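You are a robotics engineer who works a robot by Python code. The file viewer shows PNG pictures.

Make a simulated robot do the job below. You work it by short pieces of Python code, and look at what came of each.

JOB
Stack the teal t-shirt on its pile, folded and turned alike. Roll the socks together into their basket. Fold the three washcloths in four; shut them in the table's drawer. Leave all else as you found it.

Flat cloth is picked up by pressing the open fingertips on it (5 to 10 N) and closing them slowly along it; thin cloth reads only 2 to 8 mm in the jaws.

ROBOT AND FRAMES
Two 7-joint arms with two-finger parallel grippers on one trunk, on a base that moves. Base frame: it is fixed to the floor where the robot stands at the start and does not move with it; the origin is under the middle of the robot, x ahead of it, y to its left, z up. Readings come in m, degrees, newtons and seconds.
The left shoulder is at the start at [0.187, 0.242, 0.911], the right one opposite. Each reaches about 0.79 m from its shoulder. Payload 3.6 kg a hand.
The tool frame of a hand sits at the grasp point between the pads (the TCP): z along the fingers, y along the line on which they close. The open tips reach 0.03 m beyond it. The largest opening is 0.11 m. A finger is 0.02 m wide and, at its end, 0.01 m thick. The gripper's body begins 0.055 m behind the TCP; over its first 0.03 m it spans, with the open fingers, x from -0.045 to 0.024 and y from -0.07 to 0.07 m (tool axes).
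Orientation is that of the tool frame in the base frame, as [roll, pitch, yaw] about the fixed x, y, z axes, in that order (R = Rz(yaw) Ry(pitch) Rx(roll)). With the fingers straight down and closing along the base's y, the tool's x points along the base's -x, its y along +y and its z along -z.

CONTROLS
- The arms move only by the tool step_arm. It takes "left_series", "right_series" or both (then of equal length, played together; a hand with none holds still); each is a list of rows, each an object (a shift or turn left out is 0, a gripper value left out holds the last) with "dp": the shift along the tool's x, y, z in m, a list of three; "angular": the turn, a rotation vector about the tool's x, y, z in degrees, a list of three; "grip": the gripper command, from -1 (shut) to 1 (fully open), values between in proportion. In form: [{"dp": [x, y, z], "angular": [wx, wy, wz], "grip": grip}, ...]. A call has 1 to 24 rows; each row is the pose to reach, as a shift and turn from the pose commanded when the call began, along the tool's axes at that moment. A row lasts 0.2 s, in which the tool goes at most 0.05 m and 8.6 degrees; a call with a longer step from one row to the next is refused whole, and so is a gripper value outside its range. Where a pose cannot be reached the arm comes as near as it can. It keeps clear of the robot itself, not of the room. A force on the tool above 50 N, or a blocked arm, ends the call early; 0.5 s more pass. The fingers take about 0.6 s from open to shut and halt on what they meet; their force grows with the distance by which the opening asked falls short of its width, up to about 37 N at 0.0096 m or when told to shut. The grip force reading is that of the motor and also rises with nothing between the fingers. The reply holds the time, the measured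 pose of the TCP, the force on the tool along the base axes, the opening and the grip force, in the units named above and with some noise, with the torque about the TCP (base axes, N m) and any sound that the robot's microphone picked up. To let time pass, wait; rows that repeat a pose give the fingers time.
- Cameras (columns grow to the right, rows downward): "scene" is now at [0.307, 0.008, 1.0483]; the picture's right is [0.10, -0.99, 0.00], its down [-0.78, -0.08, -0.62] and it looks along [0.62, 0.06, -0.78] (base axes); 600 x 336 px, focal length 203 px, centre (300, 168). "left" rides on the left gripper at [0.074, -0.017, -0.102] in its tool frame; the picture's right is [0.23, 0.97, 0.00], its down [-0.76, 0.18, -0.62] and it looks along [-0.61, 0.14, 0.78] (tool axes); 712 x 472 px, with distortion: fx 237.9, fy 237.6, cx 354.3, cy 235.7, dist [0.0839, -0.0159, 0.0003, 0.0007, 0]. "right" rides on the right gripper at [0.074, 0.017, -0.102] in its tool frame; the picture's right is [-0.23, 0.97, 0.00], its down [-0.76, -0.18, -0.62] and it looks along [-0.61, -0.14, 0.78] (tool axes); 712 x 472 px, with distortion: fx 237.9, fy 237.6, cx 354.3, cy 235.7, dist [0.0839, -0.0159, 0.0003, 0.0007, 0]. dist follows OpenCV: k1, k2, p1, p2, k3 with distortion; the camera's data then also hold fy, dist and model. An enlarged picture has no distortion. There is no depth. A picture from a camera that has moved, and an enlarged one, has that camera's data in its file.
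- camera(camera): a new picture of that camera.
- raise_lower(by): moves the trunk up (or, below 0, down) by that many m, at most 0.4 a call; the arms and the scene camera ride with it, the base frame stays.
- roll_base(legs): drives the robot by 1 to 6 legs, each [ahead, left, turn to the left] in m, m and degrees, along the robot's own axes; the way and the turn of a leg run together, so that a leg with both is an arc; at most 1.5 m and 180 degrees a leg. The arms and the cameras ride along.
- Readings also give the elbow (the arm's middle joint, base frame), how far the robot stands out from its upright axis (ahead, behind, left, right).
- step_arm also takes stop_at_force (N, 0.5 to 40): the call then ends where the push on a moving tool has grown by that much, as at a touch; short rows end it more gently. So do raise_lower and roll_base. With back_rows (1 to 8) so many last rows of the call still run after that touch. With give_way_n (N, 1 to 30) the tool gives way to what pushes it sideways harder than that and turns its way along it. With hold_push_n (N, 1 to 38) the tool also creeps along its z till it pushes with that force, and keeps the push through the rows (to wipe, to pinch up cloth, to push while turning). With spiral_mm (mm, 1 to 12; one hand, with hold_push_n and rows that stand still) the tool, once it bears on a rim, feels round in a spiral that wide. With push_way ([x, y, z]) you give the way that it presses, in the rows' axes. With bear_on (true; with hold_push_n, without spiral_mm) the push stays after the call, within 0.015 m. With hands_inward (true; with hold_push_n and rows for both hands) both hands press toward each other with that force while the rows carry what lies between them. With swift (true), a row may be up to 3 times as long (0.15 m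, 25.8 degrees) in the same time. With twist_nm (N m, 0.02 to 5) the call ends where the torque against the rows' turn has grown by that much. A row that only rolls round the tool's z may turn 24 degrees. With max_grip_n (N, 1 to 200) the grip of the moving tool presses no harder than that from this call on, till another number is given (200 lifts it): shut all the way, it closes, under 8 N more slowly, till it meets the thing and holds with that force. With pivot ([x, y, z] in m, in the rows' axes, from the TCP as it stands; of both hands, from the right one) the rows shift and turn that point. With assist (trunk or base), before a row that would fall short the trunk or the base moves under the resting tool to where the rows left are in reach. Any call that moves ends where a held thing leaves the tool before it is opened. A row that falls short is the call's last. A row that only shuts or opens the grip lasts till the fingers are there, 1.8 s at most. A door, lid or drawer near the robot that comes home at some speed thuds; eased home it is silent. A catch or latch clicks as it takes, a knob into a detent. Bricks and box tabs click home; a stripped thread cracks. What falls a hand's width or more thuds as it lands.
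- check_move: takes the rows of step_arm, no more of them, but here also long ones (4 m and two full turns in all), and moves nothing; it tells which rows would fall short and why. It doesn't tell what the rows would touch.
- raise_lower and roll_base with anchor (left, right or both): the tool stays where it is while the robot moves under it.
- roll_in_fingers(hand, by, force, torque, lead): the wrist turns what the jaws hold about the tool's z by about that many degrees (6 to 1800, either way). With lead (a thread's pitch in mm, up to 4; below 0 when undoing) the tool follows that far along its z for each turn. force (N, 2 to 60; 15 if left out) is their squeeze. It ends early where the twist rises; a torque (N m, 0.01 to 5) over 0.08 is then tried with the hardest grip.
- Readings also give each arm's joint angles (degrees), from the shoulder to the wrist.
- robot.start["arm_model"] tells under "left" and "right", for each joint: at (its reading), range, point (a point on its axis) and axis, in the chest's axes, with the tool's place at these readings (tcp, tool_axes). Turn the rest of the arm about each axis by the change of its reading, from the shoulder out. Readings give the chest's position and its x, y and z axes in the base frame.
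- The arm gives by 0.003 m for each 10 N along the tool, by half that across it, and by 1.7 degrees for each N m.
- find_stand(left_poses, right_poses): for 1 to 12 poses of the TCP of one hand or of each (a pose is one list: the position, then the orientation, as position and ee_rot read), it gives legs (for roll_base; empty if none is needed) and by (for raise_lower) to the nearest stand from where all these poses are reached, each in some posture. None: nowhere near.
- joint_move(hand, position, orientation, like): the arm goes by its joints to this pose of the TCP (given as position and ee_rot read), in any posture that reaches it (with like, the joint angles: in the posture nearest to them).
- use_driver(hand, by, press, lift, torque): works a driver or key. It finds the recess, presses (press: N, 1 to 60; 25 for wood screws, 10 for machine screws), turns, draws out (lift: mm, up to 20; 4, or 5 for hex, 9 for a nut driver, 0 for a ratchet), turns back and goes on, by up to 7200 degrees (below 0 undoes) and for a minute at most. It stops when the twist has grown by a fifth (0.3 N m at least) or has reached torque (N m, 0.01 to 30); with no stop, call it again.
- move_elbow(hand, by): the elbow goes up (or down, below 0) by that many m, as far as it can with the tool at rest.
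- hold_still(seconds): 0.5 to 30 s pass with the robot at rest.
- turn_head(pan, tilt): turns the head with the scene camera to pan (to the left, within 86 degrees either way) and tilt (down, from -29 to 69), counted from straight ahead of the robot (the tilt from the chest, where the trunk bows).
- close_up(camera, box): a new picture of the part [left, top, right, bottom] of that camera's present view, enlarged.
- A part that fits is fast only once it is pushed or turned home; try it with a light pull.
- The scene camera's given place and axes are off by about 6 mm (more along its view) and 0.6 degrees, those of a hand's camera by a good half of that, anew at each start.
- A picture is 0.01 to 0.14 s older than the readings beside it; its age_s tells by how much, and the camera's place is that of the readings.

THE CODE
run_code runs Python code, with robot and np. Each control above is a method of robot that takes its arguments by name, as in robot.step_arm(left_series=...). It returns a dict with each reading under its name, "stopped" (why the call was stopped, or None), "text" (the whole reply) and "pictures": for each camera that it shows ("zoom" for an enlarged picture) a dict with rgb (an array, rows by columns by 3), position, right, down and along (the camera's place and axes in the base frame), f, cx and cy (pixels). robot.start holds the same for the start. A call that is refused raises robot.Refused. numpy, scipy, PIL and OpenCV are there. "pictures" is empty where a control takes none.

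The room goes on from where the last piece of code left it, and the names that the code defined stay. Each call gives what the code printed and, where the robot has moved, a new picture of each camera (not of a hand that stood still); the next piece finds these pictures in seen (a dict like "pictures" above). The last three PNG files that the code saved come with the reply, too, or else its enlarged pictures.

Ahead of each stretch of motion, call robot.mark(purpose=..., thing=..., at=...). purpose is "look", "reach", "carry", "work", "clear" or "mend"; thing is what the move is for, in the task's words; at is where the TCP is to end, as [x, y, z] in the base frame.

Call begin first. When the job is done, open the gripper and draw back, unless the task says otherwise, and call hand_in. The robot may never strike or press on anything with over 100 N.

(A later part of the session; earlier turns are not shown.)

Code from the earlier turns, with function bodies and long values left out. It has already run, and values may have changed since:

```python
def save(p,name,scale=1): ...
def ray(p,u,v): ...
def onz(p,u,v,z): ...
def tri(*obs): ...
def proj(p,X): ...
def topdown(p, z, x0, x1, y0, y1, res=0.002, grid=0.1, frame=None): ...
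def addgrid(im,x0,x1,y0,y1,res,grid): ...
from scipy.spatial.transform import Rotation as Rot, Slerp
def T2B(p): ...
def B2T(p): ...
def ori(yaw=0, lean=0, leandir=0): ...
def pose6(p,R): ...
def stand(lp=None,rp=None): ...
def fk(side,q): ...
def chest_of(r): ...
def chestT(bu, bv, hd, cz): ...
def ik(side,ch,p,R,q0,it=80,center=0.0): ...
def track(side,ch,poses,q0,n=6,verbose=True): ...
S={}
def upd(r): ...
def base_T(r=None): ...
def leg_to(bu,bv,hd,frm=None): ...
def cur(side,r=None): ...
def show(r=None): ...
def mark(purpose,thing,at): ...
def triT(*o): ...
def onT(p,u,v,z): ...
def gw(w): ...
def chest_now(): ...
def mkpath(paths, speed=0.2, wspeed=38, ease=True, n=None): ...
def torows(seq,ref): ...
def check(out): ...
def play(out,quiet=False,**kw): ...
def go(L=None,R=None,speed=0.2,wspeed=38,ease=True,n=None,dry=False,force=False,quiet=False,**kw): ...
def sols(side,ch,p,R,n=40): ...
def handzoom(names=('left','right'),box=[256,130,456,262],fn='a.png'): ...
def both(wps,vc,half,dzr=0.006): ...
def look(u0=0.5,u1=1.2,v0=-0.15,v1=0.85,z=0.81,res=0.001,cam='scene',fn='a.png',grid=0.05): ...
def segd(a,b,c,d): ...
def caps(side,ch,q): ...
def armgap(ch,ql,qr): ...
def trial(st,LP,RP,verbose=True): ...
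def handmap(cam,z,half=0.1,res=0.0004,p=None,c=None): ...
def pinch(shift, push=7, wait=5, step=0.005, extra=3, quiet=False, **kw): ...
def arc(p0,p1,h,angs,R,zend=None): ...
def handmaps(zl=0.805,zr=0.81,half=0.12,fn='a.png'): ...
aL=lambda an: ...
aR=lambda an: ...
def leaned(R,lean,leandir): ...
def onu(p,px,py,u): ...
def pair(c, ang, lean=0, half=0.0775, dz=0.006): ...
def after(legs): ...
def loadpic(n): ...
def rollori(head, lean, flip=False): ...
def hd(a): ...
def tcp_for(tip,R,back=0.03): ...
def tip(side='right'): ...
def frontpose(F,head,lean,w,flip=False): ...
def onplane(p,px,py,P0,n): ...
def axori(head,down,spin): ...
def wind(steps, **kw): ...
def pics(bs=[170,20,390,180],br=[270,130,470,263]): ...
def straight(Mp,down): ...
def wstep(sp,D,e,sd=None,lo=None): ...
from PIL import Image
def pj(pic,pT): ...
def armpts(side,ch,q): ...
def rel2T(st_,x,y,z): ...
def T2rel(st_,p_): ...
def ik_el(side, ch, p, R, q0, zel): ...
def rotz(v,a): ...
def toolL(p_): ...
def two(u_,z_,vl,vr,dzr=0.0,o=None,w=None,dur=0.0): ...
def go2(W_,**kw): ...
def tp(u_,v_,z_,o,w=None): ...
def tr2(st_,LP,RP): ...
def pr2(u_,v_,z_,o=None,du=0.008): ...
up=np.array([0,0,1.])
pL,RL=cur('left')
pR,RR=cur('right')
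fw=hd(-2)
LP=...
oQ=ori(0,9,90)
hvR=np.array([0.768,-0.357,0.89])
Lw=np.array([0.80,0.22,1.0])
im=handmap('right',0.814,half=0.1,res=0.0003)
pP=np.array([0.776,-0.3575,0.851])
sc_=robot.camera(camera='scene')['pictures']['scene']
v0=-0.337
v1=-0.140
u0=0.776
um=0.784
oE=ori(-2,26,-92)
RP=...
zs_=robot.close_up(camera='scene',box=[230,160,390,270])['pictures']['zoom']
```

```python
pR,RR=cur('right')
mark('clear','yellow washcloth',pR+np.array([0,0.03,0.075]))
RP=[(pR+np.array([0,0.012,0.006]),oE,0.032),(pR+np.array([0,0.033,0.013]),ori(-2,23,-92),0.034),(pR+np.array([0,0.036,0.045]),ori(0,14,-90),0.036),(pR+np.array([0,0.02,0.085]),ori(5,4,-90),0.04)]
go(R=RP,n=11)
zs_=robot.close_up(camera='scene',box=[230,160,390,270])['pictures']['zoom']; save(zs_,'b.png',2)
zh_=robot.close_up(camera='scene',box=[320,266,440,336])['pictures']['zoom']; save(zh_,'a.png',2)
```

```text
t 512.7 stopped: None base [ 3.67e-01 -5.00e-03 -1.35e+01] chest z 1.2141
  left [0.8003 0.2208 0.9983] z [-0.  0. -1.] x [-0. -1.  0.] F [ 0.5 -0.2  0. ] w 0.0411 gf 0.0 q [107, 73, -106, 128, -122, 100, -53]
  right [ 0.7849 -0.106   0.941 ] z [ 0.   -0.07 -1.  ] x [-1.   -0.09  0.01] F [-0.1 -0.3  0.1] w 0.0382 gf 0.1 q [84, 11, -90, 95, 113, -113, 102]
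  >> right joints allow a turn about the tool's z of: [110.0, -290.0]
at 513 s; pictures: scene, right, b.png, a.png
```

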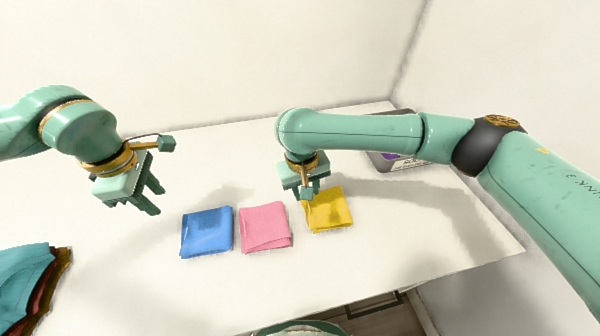

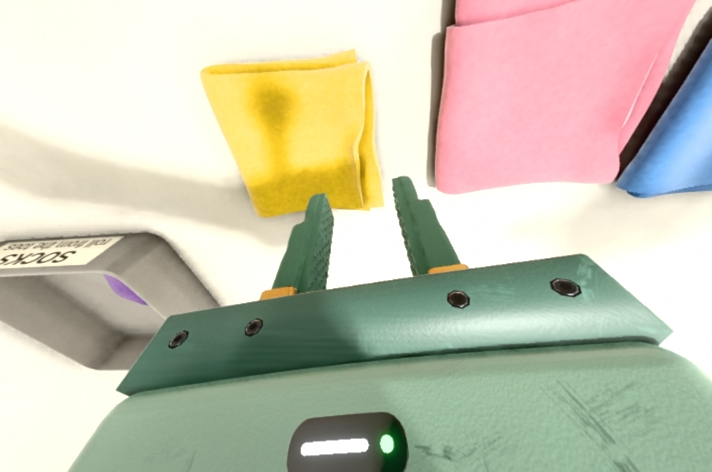

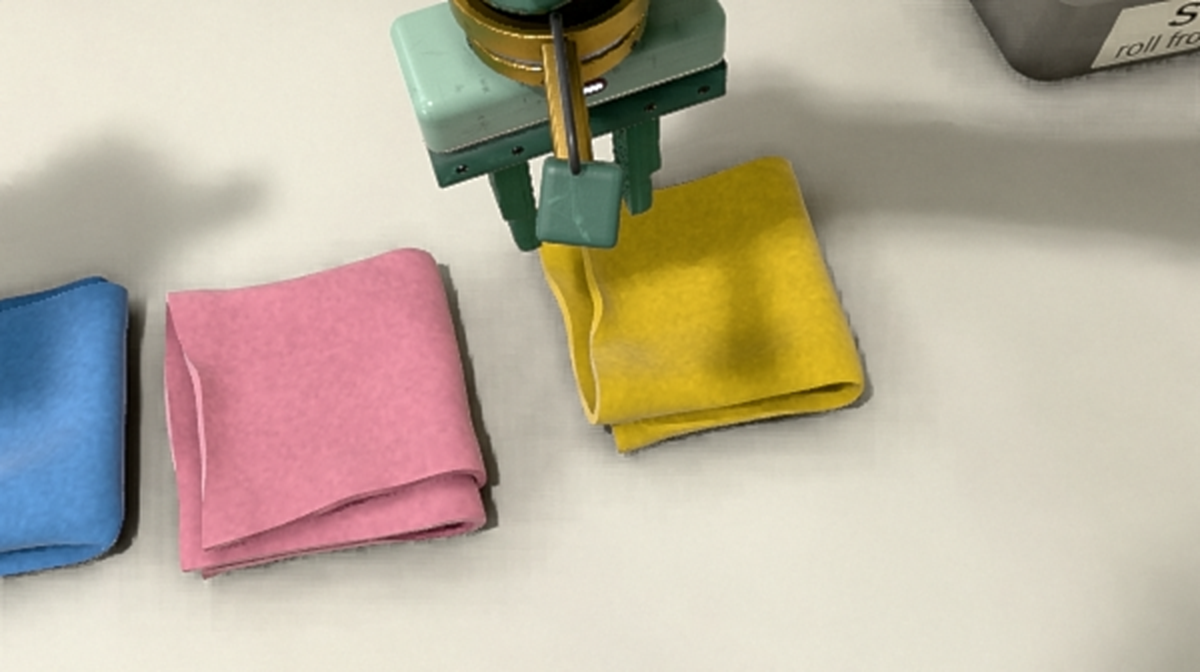

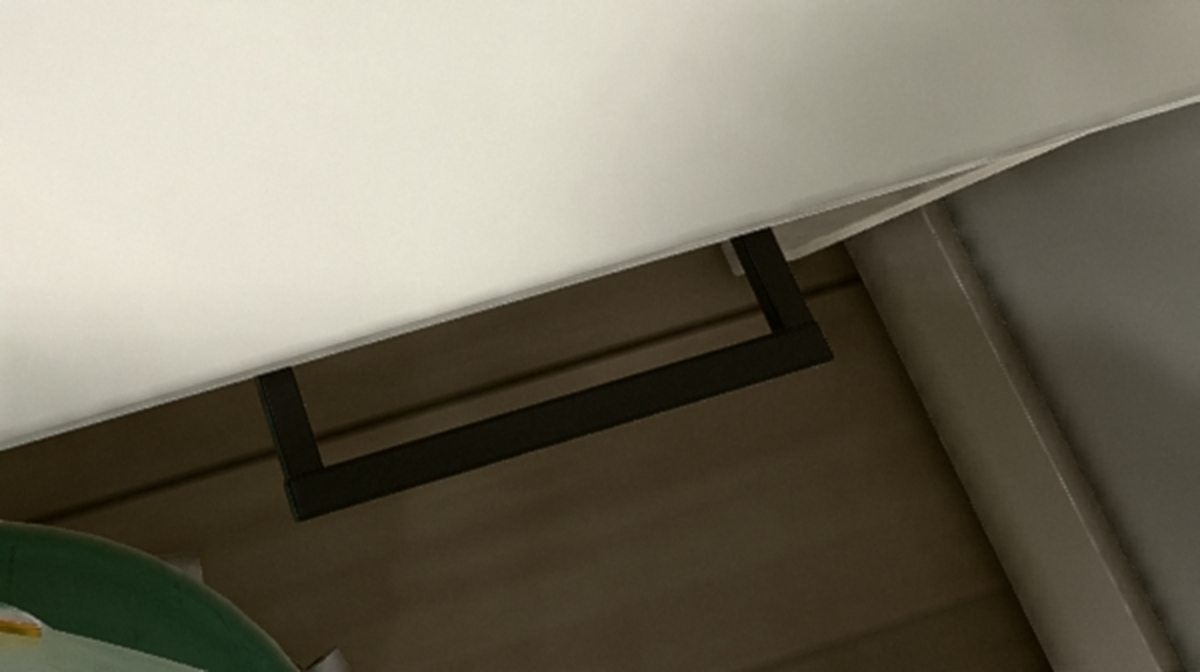

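```python
print([onT(zh_,x/2,y/2,0.72) for x,y in ((288,483),(298,520),(820,322),(833,357))])
oH=ori(90,45,0); zH=oH.as_matrix()[:,2]; bar=np.array([0.513,-0.245,0.715])
oS=ori(0,14,90)
tests=[('h0',bar-zH*0.012,oH),('h1',bar-zH*0.012-np.array([0.14,0,0]),oH),('h2',bar-zH*0.012-np.array([0.28,0,0]),oH),
 ('y',(0.785,-0.23,0.845),oS),('p',(0.77,-0.05,0.845),oS),('b',(0.79,0.11,0.845),oS),
 ('c1',(0.58,-0.25,0.98),ori(0)),('c2',(0.45,-0.28,0.96),ori(0)),('d1',(0.44,-0.28,0.78),ori(0)),('d2',(0.44,-0.40,0.69),ori(0)),('d3',(0.44,-0.17,0.78),ori(0)),('d4',(0.44,-0.10,0.69),ori(0))]
for st_ in [(0.37,0.25,-20,1.21),(0.37,0.30,-20,1.21),(0.37,0.30,-10,1.21),(0.37,0.30,-20,1.13),(0.38,0.34,-15,1.17),(0.36,0.27,-30,1.17)]:
    ch_=chestT(*st_); q_=np.array([84,40,-90,100,113,-105,20.]); s_=''
    for nm_,p_,o_ in tests:
        if nm_=='y': q_=np.array([84,30,-90,95,113,-105,80.])
        q_,e_=track('right',ch_,[(np.array(p_),o_)],q_,verbose=False)
        s_+=f' {nm_}:{e_:.3f}'+(f'(j2 {q_[1]:.0f} j4 {q_[3]:.0f} j5 {q_[4]:.0f} j7 {q_[6]:.0f})' if nm_ in('h0','h2','b','c2','d3') else '')
    print(st_,s_)
```

```text
[array([ 0.5239, -0.1633,  0.72  ]), array([ 0.5159, -0.1629,  0.72  ]), array([ 0.5236, -0.3205,  0.72  ]), array([ 0.5155, -0.3196,  0.72  ])]
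(0.37, 0.25, -20, 1.21)  h0:0.000(j2 79 j4 101 j5 -74 j7 60) h1:0.000 h2:0.000(j2 77 j4 79 j5 -83 j7 102) y:0.000 p:0.000 b:0.000(j2 14 j4 87 j5 96 j7 77) c1:0.000 c2:0.000(j2 113 j4 131 j5 108 j7 23) d1:0.000 d2:0.000 d3:0.000(j2 86 j4 131 j5 57 j7 57) d4:0.000
(0.37, 0.3, -20, 1.21)  h0:0.000(j2 79 j4 93 j5 -100 j7 85) h1:0.000 h2:0.000(j2 77 j4 69 j5 -87 j7 113) y:0.000 p:0.000 b:0.000(j2 21 j4 88 j5 98 j7 72) c1:0.000 c2:0.000(j2 111 j4 121 j5 113 j7 14) d1:0.000 d2:0.000 d3:0.000(j2 90 j4 124 j5 64 j7 45) d4:0.000
(0.37, 0.3, -10, 1.21)  h0:0.000(j2 84 j4 92 j5 -80 j7 90) h1:0.000 h2:0.000(j2 67 j4 59 j5 -71 j7 121) y:0.000 p:0.000 b:0.000(j2 35 j4 100 j5 97 j7 77) c1:0.000 c2:0.000(j2 127 j4 123 j5 113 j7 3) d1:0.000 d2:0.000 d3:0.000(j2 100 j4 126 j5 42 j7 63) d4:0.000
(0.37, 0.3, -20, 1.13)  h0:0.000(j2 96 j4 110 j5 -86 j7 78) h1:0.000 h2:0.000(j2 89 j4 84 j5 -78 j7 112) y:0.000 p:0.000 b:0.000(j2 25 j4 101 j5 110 j7 83) c1:0.000 c2:0.000(j2 120 j4 125 j5 128 j7 15) d1:0.000 d2:0.000 d3:0.000(j2 107 j4 138 j5 69 j7 45) d4:0.000
(0.38, 0.34, -15, 1.17)  h0:0.000(j2 91 j4 94 j5 -95 j7 100) h1:0.000 h2:0.000(j2 76 j4 61 j5 -75 j7 126) y:0.000 p:0.000 b:0.000(j2 37 j4 104 j5 104 j7 76) c1:0.000 c2:0.000(j2 123 j4 116 j5 122 j7 2) d1:0.000 d2:0.000 d3:0.000(j2 107 j4 126 j5 61 j7 41) d4:0.000
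(0.36, 0.27, -30, 1.17)  h0:0.000(j2 76 j4 105 j5 -15 j7 -15) h1:0.000 h2:0.000(j2 22 j4 91 j5 -98 j7 -30) y:0.000 p:0.000 b:0.000(j2 3 j4 79 j5 104 j7 72) c1:0.000 c2:0.000(j2 94 j4 125 j5 121 j7 34) d1:0.000 d2:0.000 d3:0.000(j2 79 j4 131 j5 76 j7 49) d4:0.000
at 513 s; pictures: none, as the robot has not moved
```

```python
def oHand(lean,sw): return ori(90,lean,0)*Rot.from_rotvec([0,np.radians(sw),0])
for st_ in [(0.37,0.27,-18,1.21),(0.37,0.27,-18,1.15)]:
  ch_=chestT(*st_)
  for lean_,sw in ((42,0),(42,25),(42,-25)):
    o_=oHand(lean_,sw); z_=o_.as_matrix()[:,2]
    print(st_,lean_,sw,z_.round(2))
    q_=np.array([70,70,-80,110,100,-80,0.])
    for d_ in (0,0.14,0.28):
        q_,e_=ik_el('right',ch_,bar-z_*0.012-np.array([d_,0,0]),o_,q_,st_[3]-0.10)
        print('     ',round(e_,3),q_.round(),armpts('right',ch_,q_)[3].round(2))
```

```text
(0.37, 0.27, -18, 1.21) 42 0 [ 0.67 -0.   -0.74]
      0.0 [-34.  72. -19. 100. -84. -10.  56.] [ 0.22 -0.25  1.11]
      0.0 [  53.   82. -147.   95.  -74.  -62.   90.] [ 0.29 -0.28  1.15]
      0.0 [   6.   76. -121.   77.  -70.  -87.  107.] [ 0.25 -0.26  1.11]
(0.37, 0.27, -18, 1.21) 42 25 [ 0.61 -0.42 -0.67]
      0.0 [  53.   72. -128.  108.  -18.  -73.   50.] [ 0.34 -0.28  1.11]
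      0.0 [  43.   74. -142.  105.  -29.  -90.   73.] [ 0.31 -0.27  1.11]
      0.0 [-27.  74. -80.  88. -49. -90.  84.] [ 0.21 -0.24  1.11]
(0.37, 0.27, -18, 1.21) 42 -25 [ 0.61  0.42 -0.67]
      0.0 [  4.  77. -59.  79.  -8.  42. -39.] [ 0.28 -0.27  1.11]
      0.0 [-49.  65.  -4.  75. -30.  57. -45.] [ 0.18 -0.22  1.11]
      0.0 [-45.  68. -35.  55.  -8.  81. -80.] [ 0.19 -0.22  1.11]
(0.37, 0.27, -18, 1.15) 42 0 [ 0.67 -0.   -0.74]
      0.0 [  88.   97. -147.  113.  -71.  -22.   58.] [ 0.26 -0.28  1.13]
      0.0 [-66. 102. -33. 106. -68. -73.  92.] [ 0.33 -0.3   1.13]
      0.0 [  29.   84. -147.   88.  -68.  -95.  106.] [ 0.28 -0.28  1.09]
(0.37, 0.27, -18, 1.15) 42 25 [ 0.61 -0.42 -0.67]
      0.0 [-49.  63.  -1. 122. -22. -48.   1.] [ 0.19 -0.22  1.05]
      0.0 [  54.   88. -147.  117.  -38.  -85.   66.] [ 0.28 -0.28  1.11]
      0.0 [  25.   76. -147.   99.  -27. -117.  100.] [ 0.28 -0.27  1.05]
(0.37, 0.27, -18, 1.15) 42 -25 [ 0.61  0.42 -0.67]
      0.0 [  90.   90. -147.   94.    6.   40.  -48.] [ 0.29 -0.29  1.12]
      0.0 [  72.   97. -147.   89.   11.   58.  -73.] [ 0.25 -0.27  1.13]
      0.0 [  31.   81. -147.   70.   27.   98. -111.] [ 0.28 -0.28  1.08]
at 513 s; pictures: none, as the robot has not moved
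```

```python
st_=(0.368,0.27,-22)
mark('reach','drawer',rel2T(st_,*T2rel(base_T(),cur('right')[0])))
r=robot.roll_base(legs=[leg_to(*st_)]); upd(r); show()
r=robot.turn_head(pan=-50,tilt=58); upd(r)
sc_=robot.camera(camera='scene')['pictures']['scene']; save(sc_,'a.png',2)
```

```text
t 515.5 stopped: None base [  0.371   0.281 -22.1  ] chest z 1.214
  left [0.8319 0.4314 0.9982] z [-0.  0. -1.] x [-0.15 -0.99  0.  ] F [ 0.4 -0.2 -0.2] w 0.0411 gf 0.0 q [107, 73, -106, 128, -122, 100, -53]
  right [0.7674 0.111  0.9404] z [-0.01 -0.07 -1.  ] x [-1.    0.06  0.01] F [-0.2 -0.2  0.4] w 0.0382 gf 0.1 q [84, 11, -90, 95, 113, -113, 102]
at 517 s; pictures: scene, right, left, a.png
```

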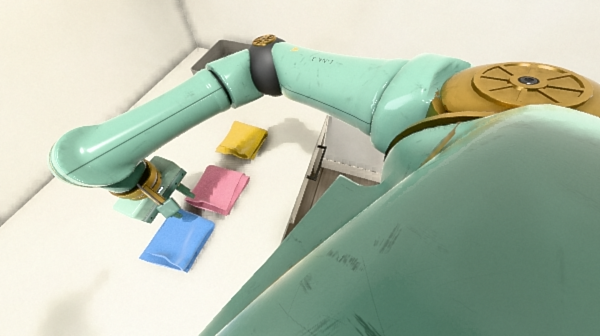

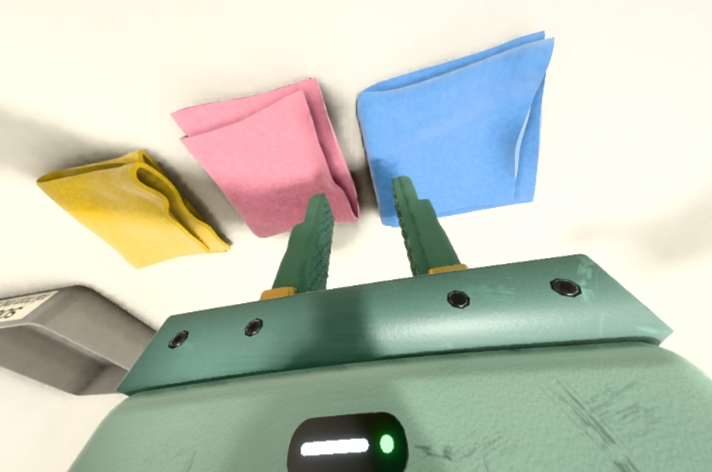

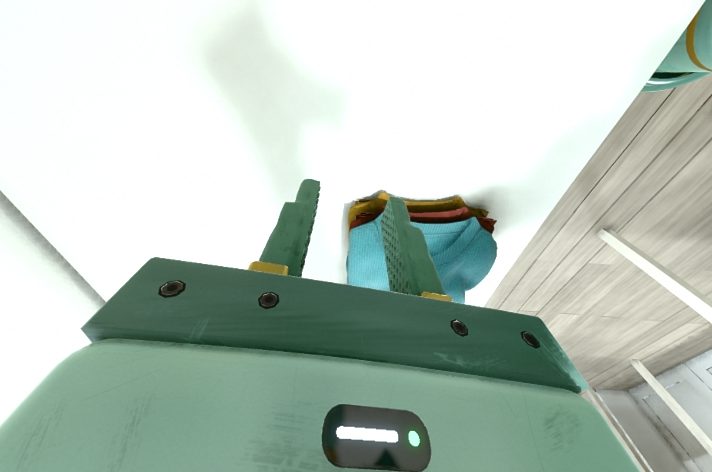

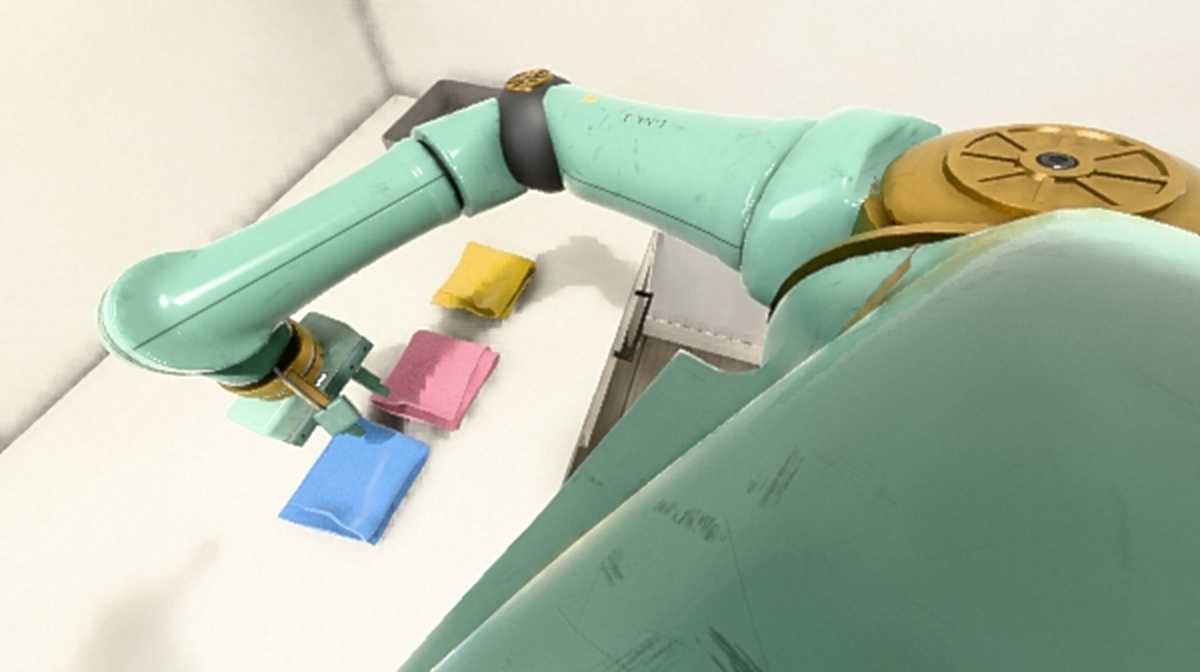

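```python
zh2=robot.close_up(camera='scene',box=[280,130,370,200])['pictures']['zoom']; save(zh2,'a.png',2)
```

```text
at 517 s; pictures: a.png
```

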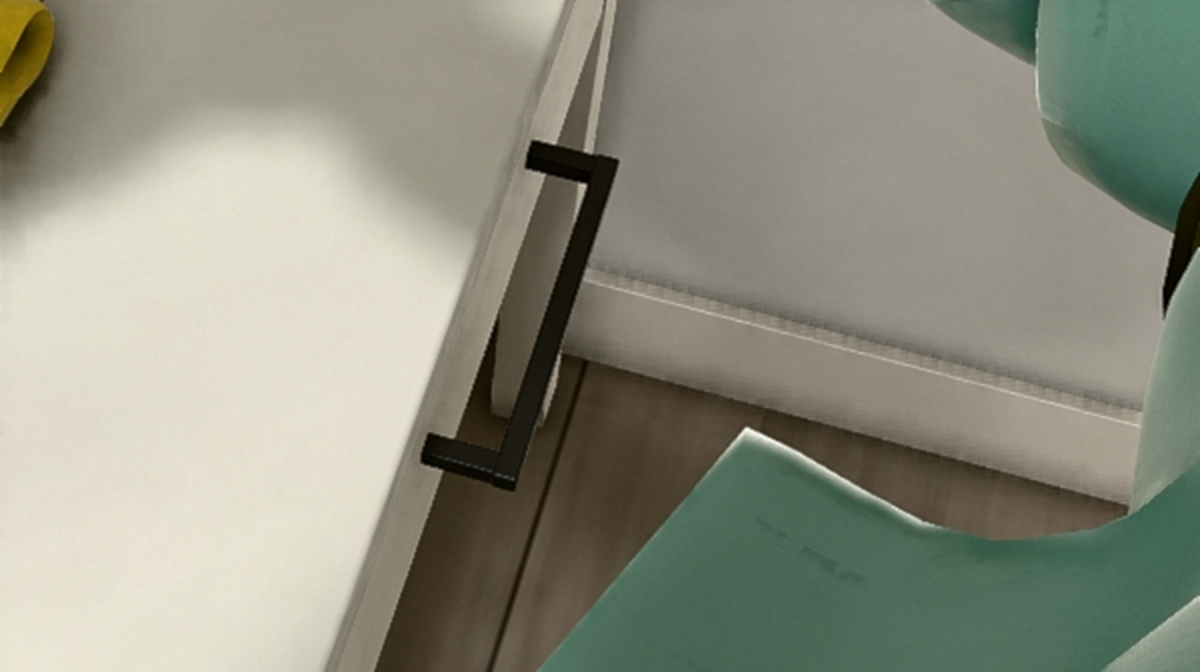

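```python
e1=triT((zh_,298/2,520/2),(zh2,517/2,480/2)); e2=triT((zh_,833/2,357/2),(zh2,619/2,160/2)); print(e1,e2)
zb=(e1[0][2]+e2[0][2])/2
print('post root',onT(zh2,423/2,452/2,zb),onT(zh2,534/2,141/2,zb),'bar inner',onT(zh2,496/2,472/2,zb),'table edge',onT(zh2,417/2,430/2,0.806))
oH=oHand(50,22); zH=oH.as_matrix()[:,2]; print(oH.as_matrix().round(2))
bar=np.array([0.519,-0.236,zb-0.005])
pre=bar-zH*0.085
RP=[(np.array([0.66,-0.08,0.96]),ori(25,8,-60),0.034),(np.array([0.50,-0.19,0.91]),oHand(22,18)*Rot.from_rotvec([0,0,np.radians(25)]),0.032),(np.array([0.455,-0.205,0.83]),oHand(42,22),0.032),(pre,oH,0.032)]
q_=np.array(S['r']['right_joint angles'])
for p_,o_,_ in RP:
    q_,e_=track('right',chest_now(),[(p_,o_)],q_,n=10,verbose=False); print(p_.round(3),round(e_,3),q_.round(),armpts('right',chest_now(),q_)[3].round(2))
go(R=RP,dry=True)
```

```text
(array([ 0.5112, -0.1663,  0.7085]), [0.005, 0.005]) (array([ 0.511 , -0.3271,  0.7054]), [0.0047, 0.0047])
post root [ 0.5434 -0.1689  0.707 ] [ 0.5426 -0.326   0.707 ] bar inner [ 0.5148 -0.169   0.707 ] table edge [ 0.534  -0.1217  0.806 ]
[[-0.29 -0.64  0.71]
 [-0.93  0.   -0.37]
 [ 0.24 -0.77 -0.6 ]]
[ 0.66 -0.08  0.96] 0.0 [  89.   53.  -93.  126.  106. -106.   61.] [ 0.45 -0.26  1.18]
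[ 0.5  -0.19  0.91] 0.024 [  87.   97. -119.  141.   48.  -69.   -0.] [ 0.21 -0.25  1.2 ]
[ 0.455 -0.205  0.83 ] 0.0 [  8.  92. -77. 132. -23. -65.  32.] [ 0.23 -0.26  1.2 ]
[ 0.459 -0.204  0.753] 0.0 [ -3.  77. -69. 113. -40. -64.  43.] [ 0.22 -0.24  1.11]
rows 18 check: right hand would fall short: row 10, 11, 12, 13, 14, 15, 16 (row 10: joint 4 at its end (1 is at the shoulder); short by 0.01 m and 2.0 degrees; another posture of the arm reaches the last pose; with assist the robot looks for a place from which the rows are in reach)
at 517 s; pictures: scene
```

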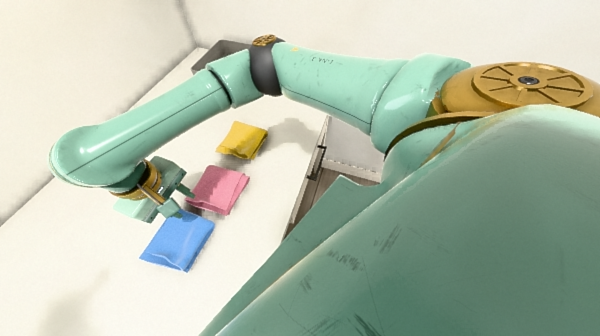

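```python
bar=np.array([0.519,-0.245,0.707]); pre=bar-zH*0.08
RP=[(np.array([0.68,-0.13,0.945]),ori(30,4,-30),0.034),(np.array([0.525,-0.275,0.885]),oHand(10,6)*Rot.from_rotvec([0,0,np.radians(18)]),0.032),(np.array([0.468,-0.25,0.795]),oHand(36,16),0.032),(pre,oH,0.032)]
q_=np.array(S['r']['right_joint angles'])
for p_,o_,_ in RP:
    q_,e_=track('right',chest_now(),[(p_,o_)],q_,n=10,verbose=False); print(p_.round(3),round(e_,3),q_.round(),armpts('right',chest_now(),q_)[3].round(2))
mark('reach','drawer',pre)
go(R=RP,speed=0.2,wspeed=36)
print(B2T(np.array(S['r']['right_elbow'])).round(3))
zr_=robot.close_up(camera='right',box=[190,60,530,287])['pictures']['zoom']; save(zr_,'a.png',2)
zs_=robot.close_up(camera='scene',box=[280,110,400,200])['pictures']['zoom']; save(zs_,'b.png',2)
```

```text
[ 0.68  -0.13   0.945] 0.0 [  81.   57.  -85.  115.  106. -102.   38.] [ 0.42 -0.27  1.16]
[ 0.525 -0.275  0.885] 0.0 [ 47.  92. -70. 120.  84. -64. -40.] [ 0.24 -0.27  1.21]
[ 0.468 -0.25   0.795] 0.0 [ 14.  91. -76. 120. -21. -41.  20.] [ 0.23 -0.26  1.19]
[ 0.462 -0.215  0.755] 0.0 [ -3.  77. -68. 112. -41. -62.  44.] [ 0.22 -0.24  1.12]
t 521.5 stopped: None base [  0.371   0.281 -22.1  ] chest z 1.2144
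  left [0.8317 0.431  0.9985] z [ 0. -0. -1.] x [-0.15 -0.99 -0.  ] F [ 0.5 -0.2  0.1] w 0.0411 gf 0.2 q [107, 73, -106, 128, -122, 100, -53]
  right [ 0.462  -0.2147  0.7551] z [ 0.71 -0.38 -0.59] x [-0.29 -0.93  0.24] F [-0.3 -0.7 -0.3] w 0.0323 gf 0.1 q [31, 78, -107, 112, -36, -70, 52]
  >> right joints allow a turn about the tool's z of: [120.0, -230.0]
[ 0.253 -0.259  1.124]
at 521 s; pictures: scene, right, a.png, b.png
```

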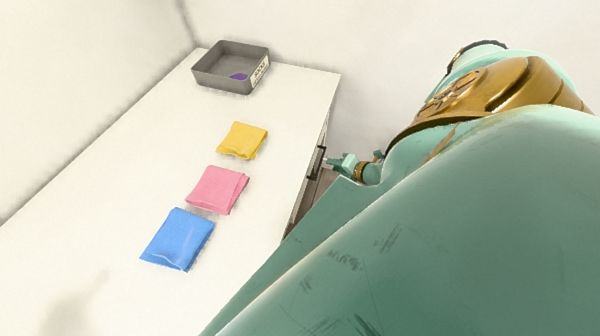

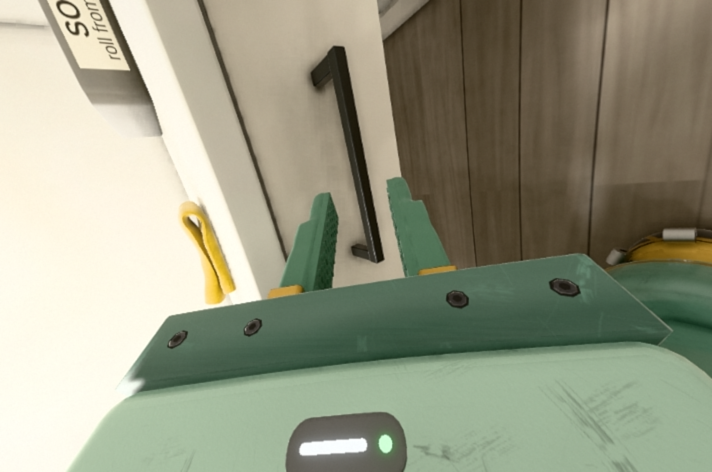

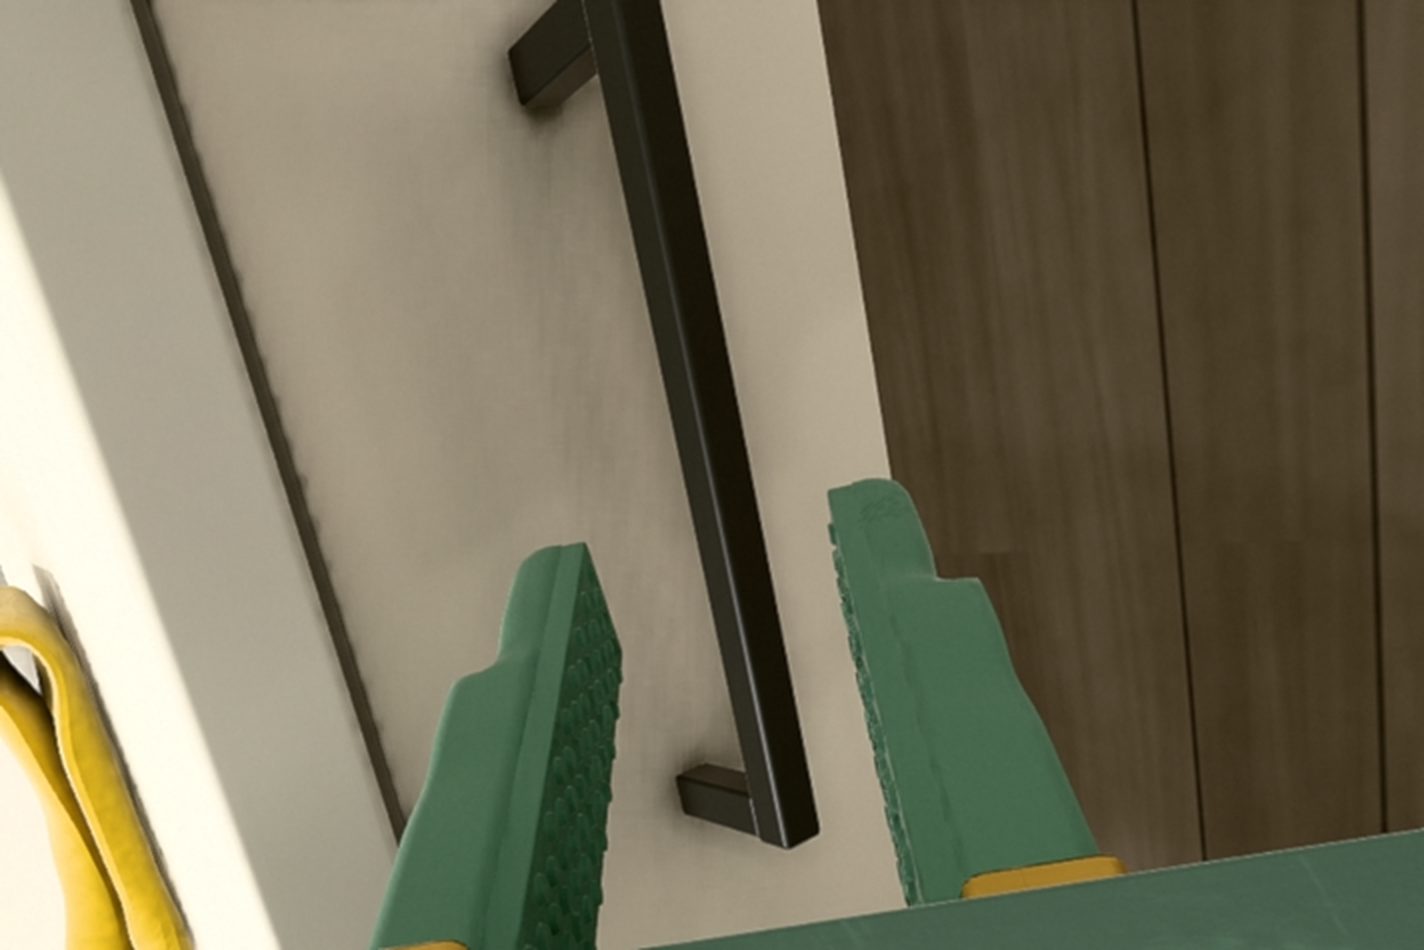

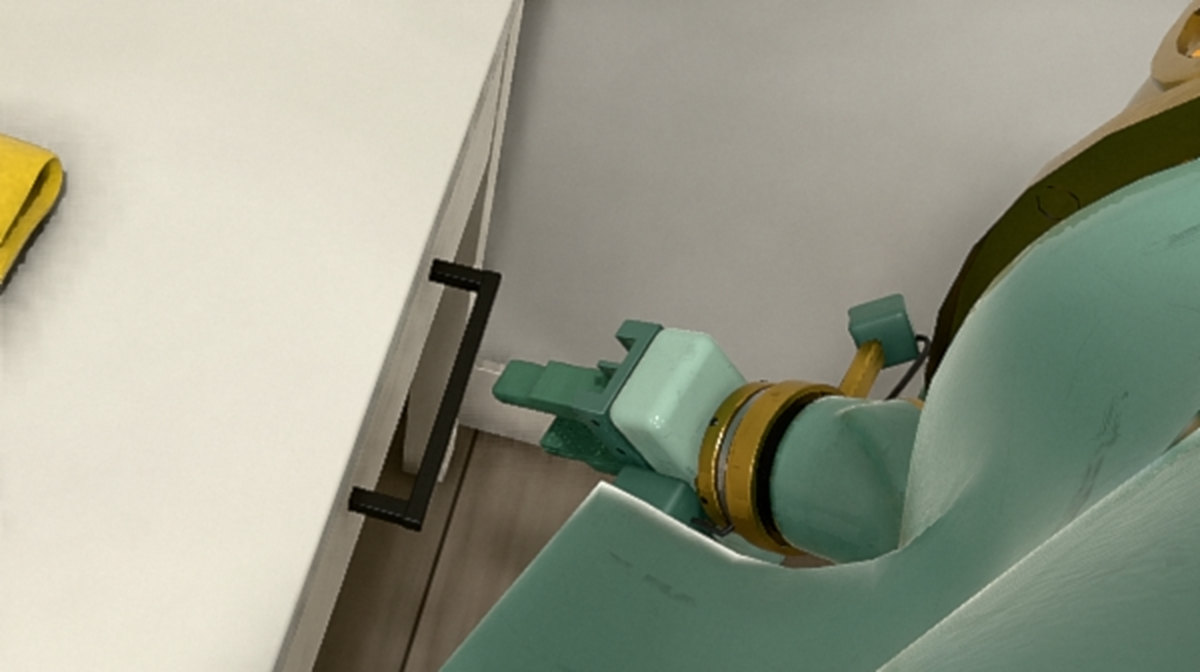

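```python
pr_=seen['right']
zr2_=robot.close_up(camera='right',box=[290,25,380,105])['pictures']['zoom']; save(zr2_,'a.png',1)
print('tri with scene',triT((zr_,792/2,847/2),(zh_,298/2,520/2)),triT((zr_,792/2,847/2),(zh2,517/2,480/2)))
for z_ in (0.705,0.71,0.715,0.72):
    a1=onT(zr_,792/2,847/2,z_); a2=onT(pr_,335,46,z_); print(z_,a1,a2,round(a1[1]-a2[1],4),'post root',onT(zr_,677/2,777/2,z_),onT(zr_,509/2,53/2,z_))
print('table edge top',onT(zr_,0,190/2,0.811),onT(zr_,270/2,920/2,0.811))
print('front top/bottom',onu(zr_,300/2,500/2,0.552),onu(zr_,860/2,300/2,0.552))
```

```text
tri with scene (array([ 0.515 , -0.164 ,  0.7073]), [0.0017, 0.0017]) (array([ 0.5064, -0.166 ,  0.712 ]), [0.0007, 0.0007])
0.705 [ 0.517  -0.1611  0.705 ] [ 0.517 -0.324  0.705] 0.1629 post root [ 0.5566 -0.1704  0.705 ] [ 0.5573 -0.3238  0.705 ]
0.71 [ 0.5101 -0.1648  0.71  ] [ 0.5102 -0.3206  0.71  ] 0.1558 post root [ 0.548  -0.1737  0.71  ] [ 0.5487 -0.3205  0.71  ]
0.715 [ 0.5032 -0.1684  0.715 ] [ 0.5033 -0.3172  0.715 ] 0.1488 post root [ 0.5395 -0.1769  0.715 ] [ 0.54   -0.3171  0.715 ]
0.72 [ 0.4963 -0.172   0.72  ] [ 0.4964 -0.3138  0.72  ] 0.1418 post root [ 0.5309 -0.1801  0.72  ] [ 0.5314 -0.3137  0.72  ]
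table edge top [ 0.4496 -0.2723  0.811 ] [ 0.4454 -0.2149  0.811 ]
front top/bottom [ 0.552 -0.249  0.771] [ 0.552 -0.268  0.627]
at 521 s; pictures: a.png
```

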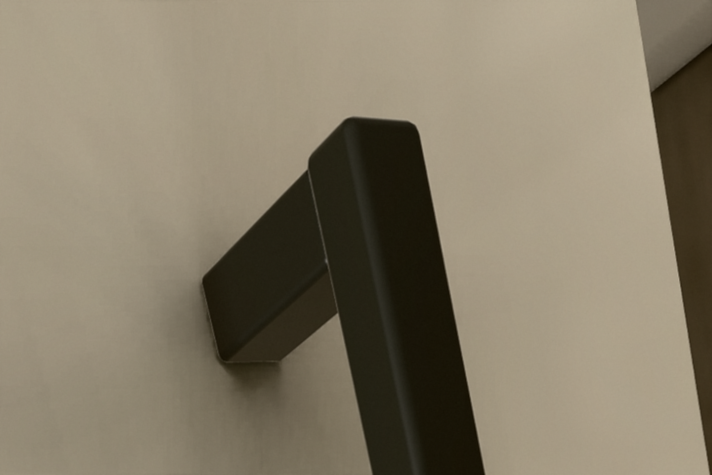

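```python
bar=np.array([0.519,-0.243,0.705]); gp=bar-zH*0.017
mark('reach','drawer',gp)
go(R=[(gp-zH*0.018,oH,0.027)],speed=0.1,quiet=True)
go(R=[(gp,oH,0.027)],n=3,stop_at_force=6)
zr_=robot.close_up(camera='right',box=[260,110,460,243])['pictures']['zoom']; save(zr_,'a.png',1)
if S['r']['stopped'] is None:
    go(R=[(gp,oH,0.0)],n=3)
    zr_=robot.close_up(camera='right',box=[260,110,460,243])['pictures']['zoom']; save(zr_,'b.png',1)
```

```text
t 523.8 stopped: None base [  0.371   0.281 -22.1  ] chest z 1.2148
  left [0.832  0.4309 0.9984] z [-0.  0. -1.] x [-0.15 -0.99  0.  ] F [ 0.7 -0.3 -0.1] w 0.0411 gf 0.1 q [107, 73, -106, 128, -122, 100, -53]
  right [ 0.5066 -0.2367  0.7152] z [ 0.71 -0.37 -0.6 ] x [-0.29 -0.93  0.24] F [-0.7 -0.7 -0.4] w 0.0279 gf 0.0 q [37, 70, -108, 100, -35, -63, 52]
  >> right joints allow a turn about the tool's z of: [130.0, -240.0]
t 525.1 stopped: None base [  0.371   0.281 -22.1  ] chest z 1.2148
  left [0.8321 0.4309 0.9982] z [-0.  0. -1.] x [-0.15 -0.99  0.  ] F [ 0.4 -0.3  0. ] w 0.0411 gf 0.1 q [107, 73, -106, 128, -122, 100, -53]
  right [ 0.5089 -0.2369  0.7168] z [ 0.71 -0.37 -0.59] x [-0.29 -0.93  0.24] F [ 3.  -1.8  2.7] w 0.0138 gf 37.1 q [37, 70, -108, 100, -35, -63, 52]
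  >> right joints allow a turn about the tool's z of: [130.0, -240.0]
at 525 s; pictures: scene, right, a.png, b.png
```

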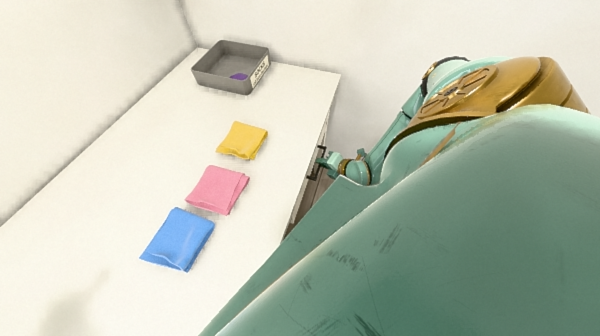

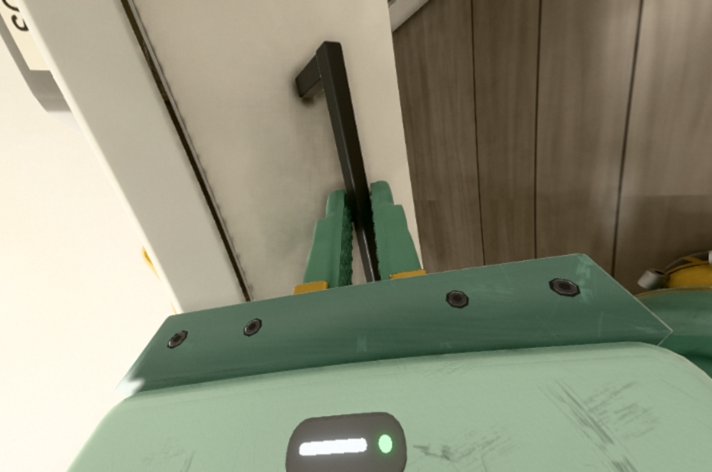

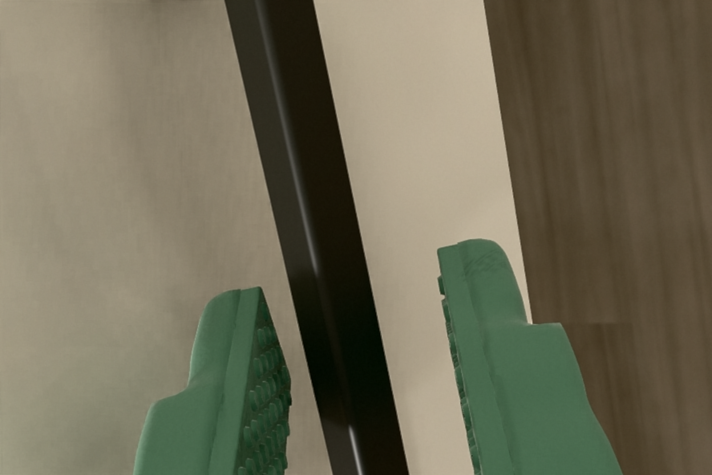

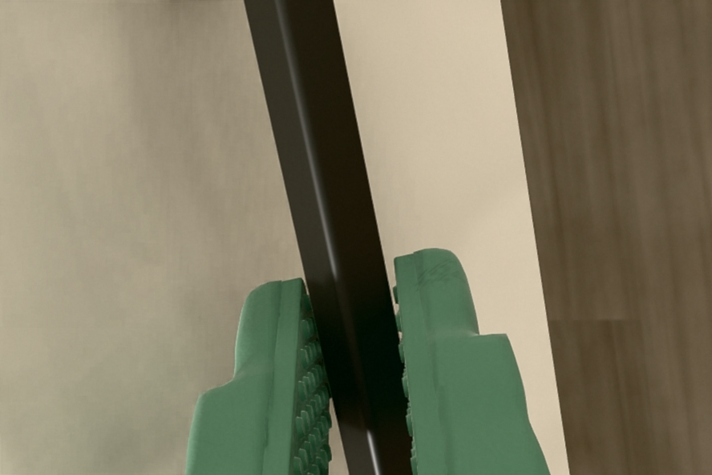

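```python
pR,RR=cur('right'); g0=pR.copy()
mark('work','drawer',pR-np.array([0.2,0,0]))
go(R=[(pR-np.array([0.20,0,0]),RR,None)],speed=0.09,give_way_n=10)
print(S['r']['text'][-300:] if 'sound' in S['r']['text'] else '', B2T(np.array(S['r']['right_elbow'])).round(3))
zs_=robot.close_up(camera='scene',box=[270,90,420,240])['pictures']['zoom']; save(zs_,'b.png',2)
```

```text
t 528.1 stopped: None base [  0.371   0.281 -22.1  ] chest z 1.2148
  left [0.8327 0.4304 0.9981] z [-0.  0. -1.] x [-0.15 -0.99  0.  ] F [ 0.5 -0.   0.1] w 0.0411 gf 0.1 q [107, 73, -106, 128, -122, 100, -53]
  right [ 0.3122 -0.2382  0.7144] z [ 0.72 -0.37 -0.59] x [-0.29 -0.93  0.24] F [ 9.8 -2.1 -9.3] w 0.0138 gf 36.9 q [12, 74, -110, 91, -50, -85, 83]
  >> right joints allow a turn about the tool's z of: [90.0, -260.0]
 [ 0.227 -0.242  1.102]
at 528 s; pictures: scene, right, b.png
```

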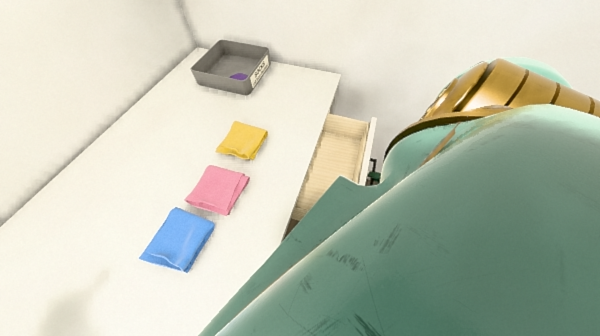

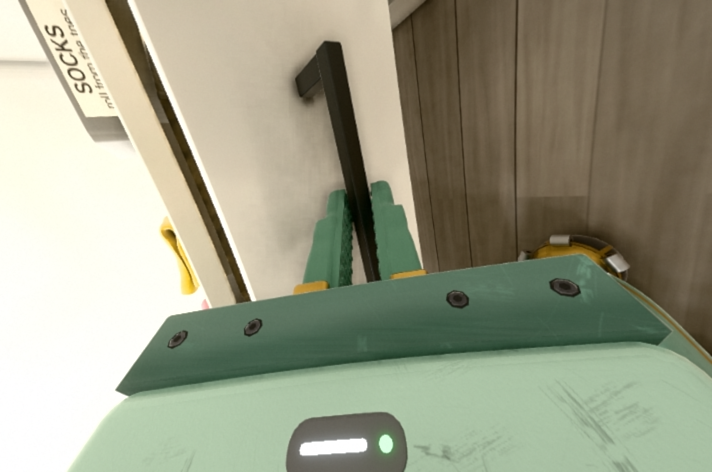

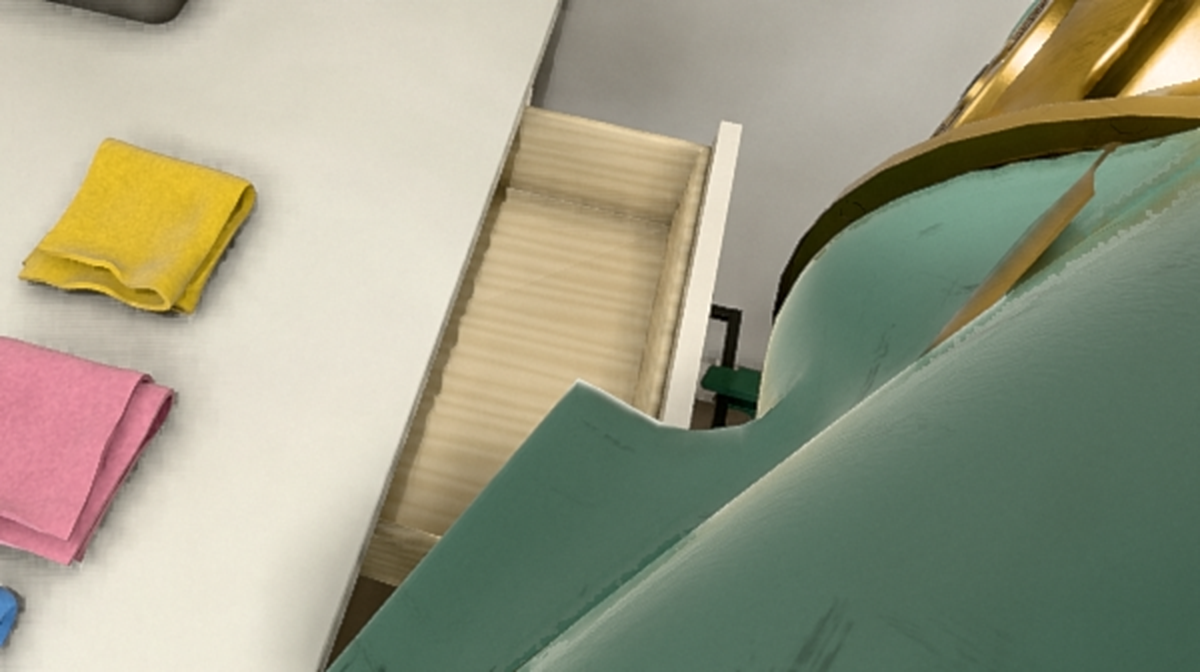

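```python
pR,_=cur('right')
tg=np.array([pR[0]-0.10,pR[1]-0.001,pR[2]-0.002])
mark('work','drawer',tg)
go(R=[(tg,RR,None)],speed=0.05,give_way_n=8,stop_at_force=10)
print(B2T(np.array(S['r']['right_elbow'])).round(3))
zs_=robot.close_up(camera='scene',box=[270,90,420,240])['pictures']['zoom']; save(zs_,'b.png',2)
```

```text
t 532.5 stopped: None base [  0.371   0.281 -22.1  ] chest z 1.2149
  left [0.8327 0.431  0.9978] z [-0.  0. -1.] x [-0.15 -0.99  0.  ] F [ 0.3 -0.1  0.1] w 0.0411 gf 0.1 q [107, 73, -106, 128, -122, 100, -53]
  right [ 0.2131 -0.2389  0.7135] z [ 0.72 -0.37 -0.58] x [-0.29 -0.93  0.24] F [10.8  0.2 -1.7] w 0.0138 gf 37.0 q [-3, 69, -109, 76, -48, -100, 101]
  >> right joints allow a turn about the tool's z of: [70.0, -280.0]
[ 0.2   -0.218  1.08 ]
at 532 s; pictures: scene, right, b.png
```

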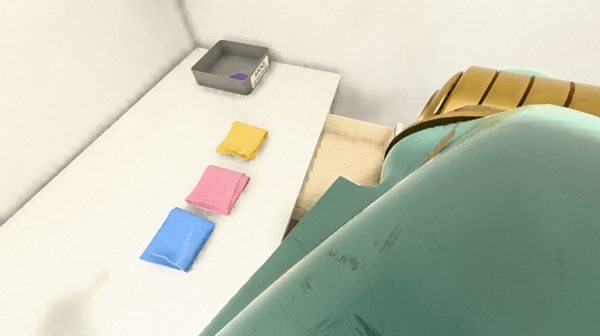

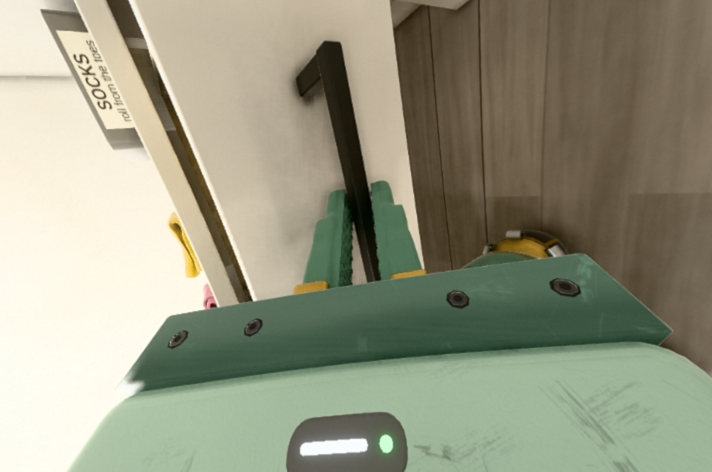

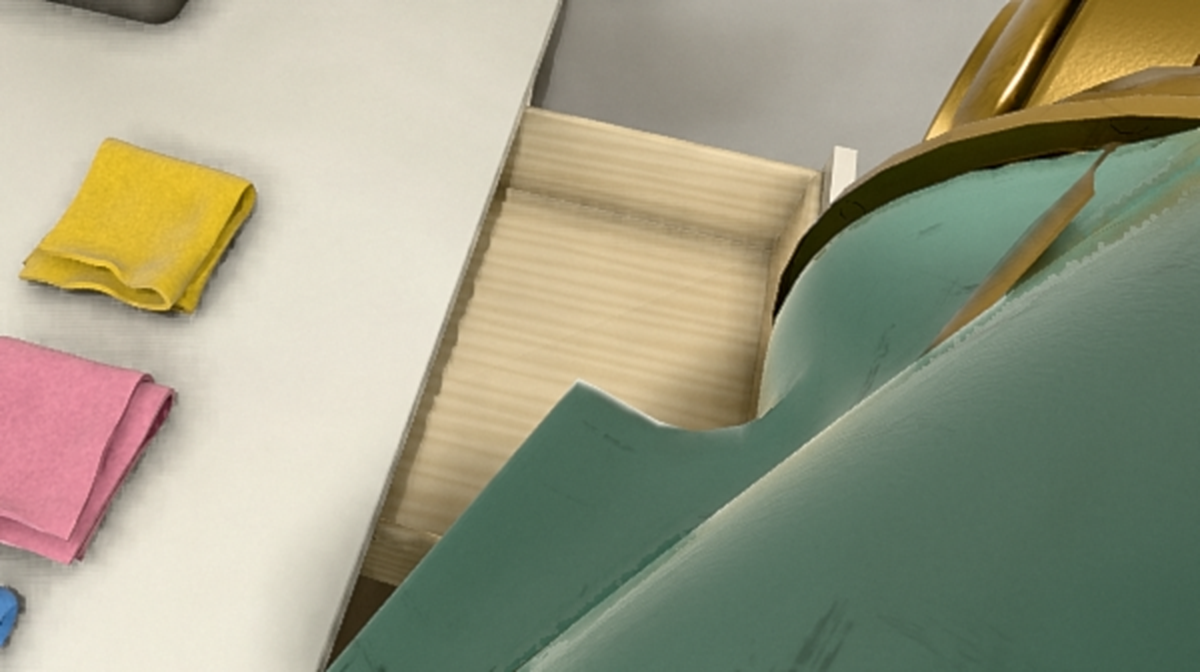

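```python
for z_ in (0.73,0.74,0.75,0.76,0.77):
    l_=onT(zs_,388/2,521/2,z_); r_=onT(zs_,532/2,112/2,z_); f_=onT(zs_,812/2,174/2,z_); pn=onT(zs_,834/2,147/2,0.771)
    print(z_,l_,r_,'mid',round((l_[1]+r_[1])/2,3),'width',round(l_[1]-r_[1],3),'front corner',f_,'floor',onplane(zs_,512/2,188/2,[0,r_[1],0],[0,1,0]),'panel',pn)
```

```text
0.73 [ 0.5361 -0.0446  0.73  ] [ 0.5341 -0.4805  0.73  ] mid -0.263 width 0.436 front corner [ 0.272  -0.4815  0.73  ] floor [ 0.5418 -0.4805  0.6201] panel [ 0.2683 -0.4758  0.771 ]
0.74 [ 0.5348 -0.0409  0.74  ] [ 0.5328 -0.4698  0.74  ] mid -0.255 width 0.429 front corner [ 0.2749 -0.4708  0.74  ] floor [ 0.5404 -0.4698  0.6319] panel [ 0.2683 -0.4758  0.771 ]
0.75 [ 0.5335 -0.0373  0.75  ] [ 0.5316 -0.4591  0.75  ] mid -0.248 width 0.422 front corner [ 0.2779 -0.46    0.75  ] floor [ 0.539  -0.4591  0.6437] panel [ 0.2683 -0.4758  0.771 ]
0.76 [ 0.5322 -0.0336  0.76  ] [ 0.5303 -0.4484  0.76  ] mid -0.241 width 0.415 front corner [ 0.2808 -0.4493  0.76  ] floor [ 0.5376 -0.4484  0.6554] panel [ 0.2683 -0.4758  0.771 ]
0.77 [ 0.5309 -0.0299  0.77  ] [ 0.529  -0.4377  0.77  ] mid -0.234 width 0.408 front corner [ 0.2838 -0.4386  0.77  ] floor [ 0.5362 -0.4377  0.6672] panel [ 0.2683 -0.4758  0.771 ]
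at 532 s; pictures: none, as the robot has not moved
```

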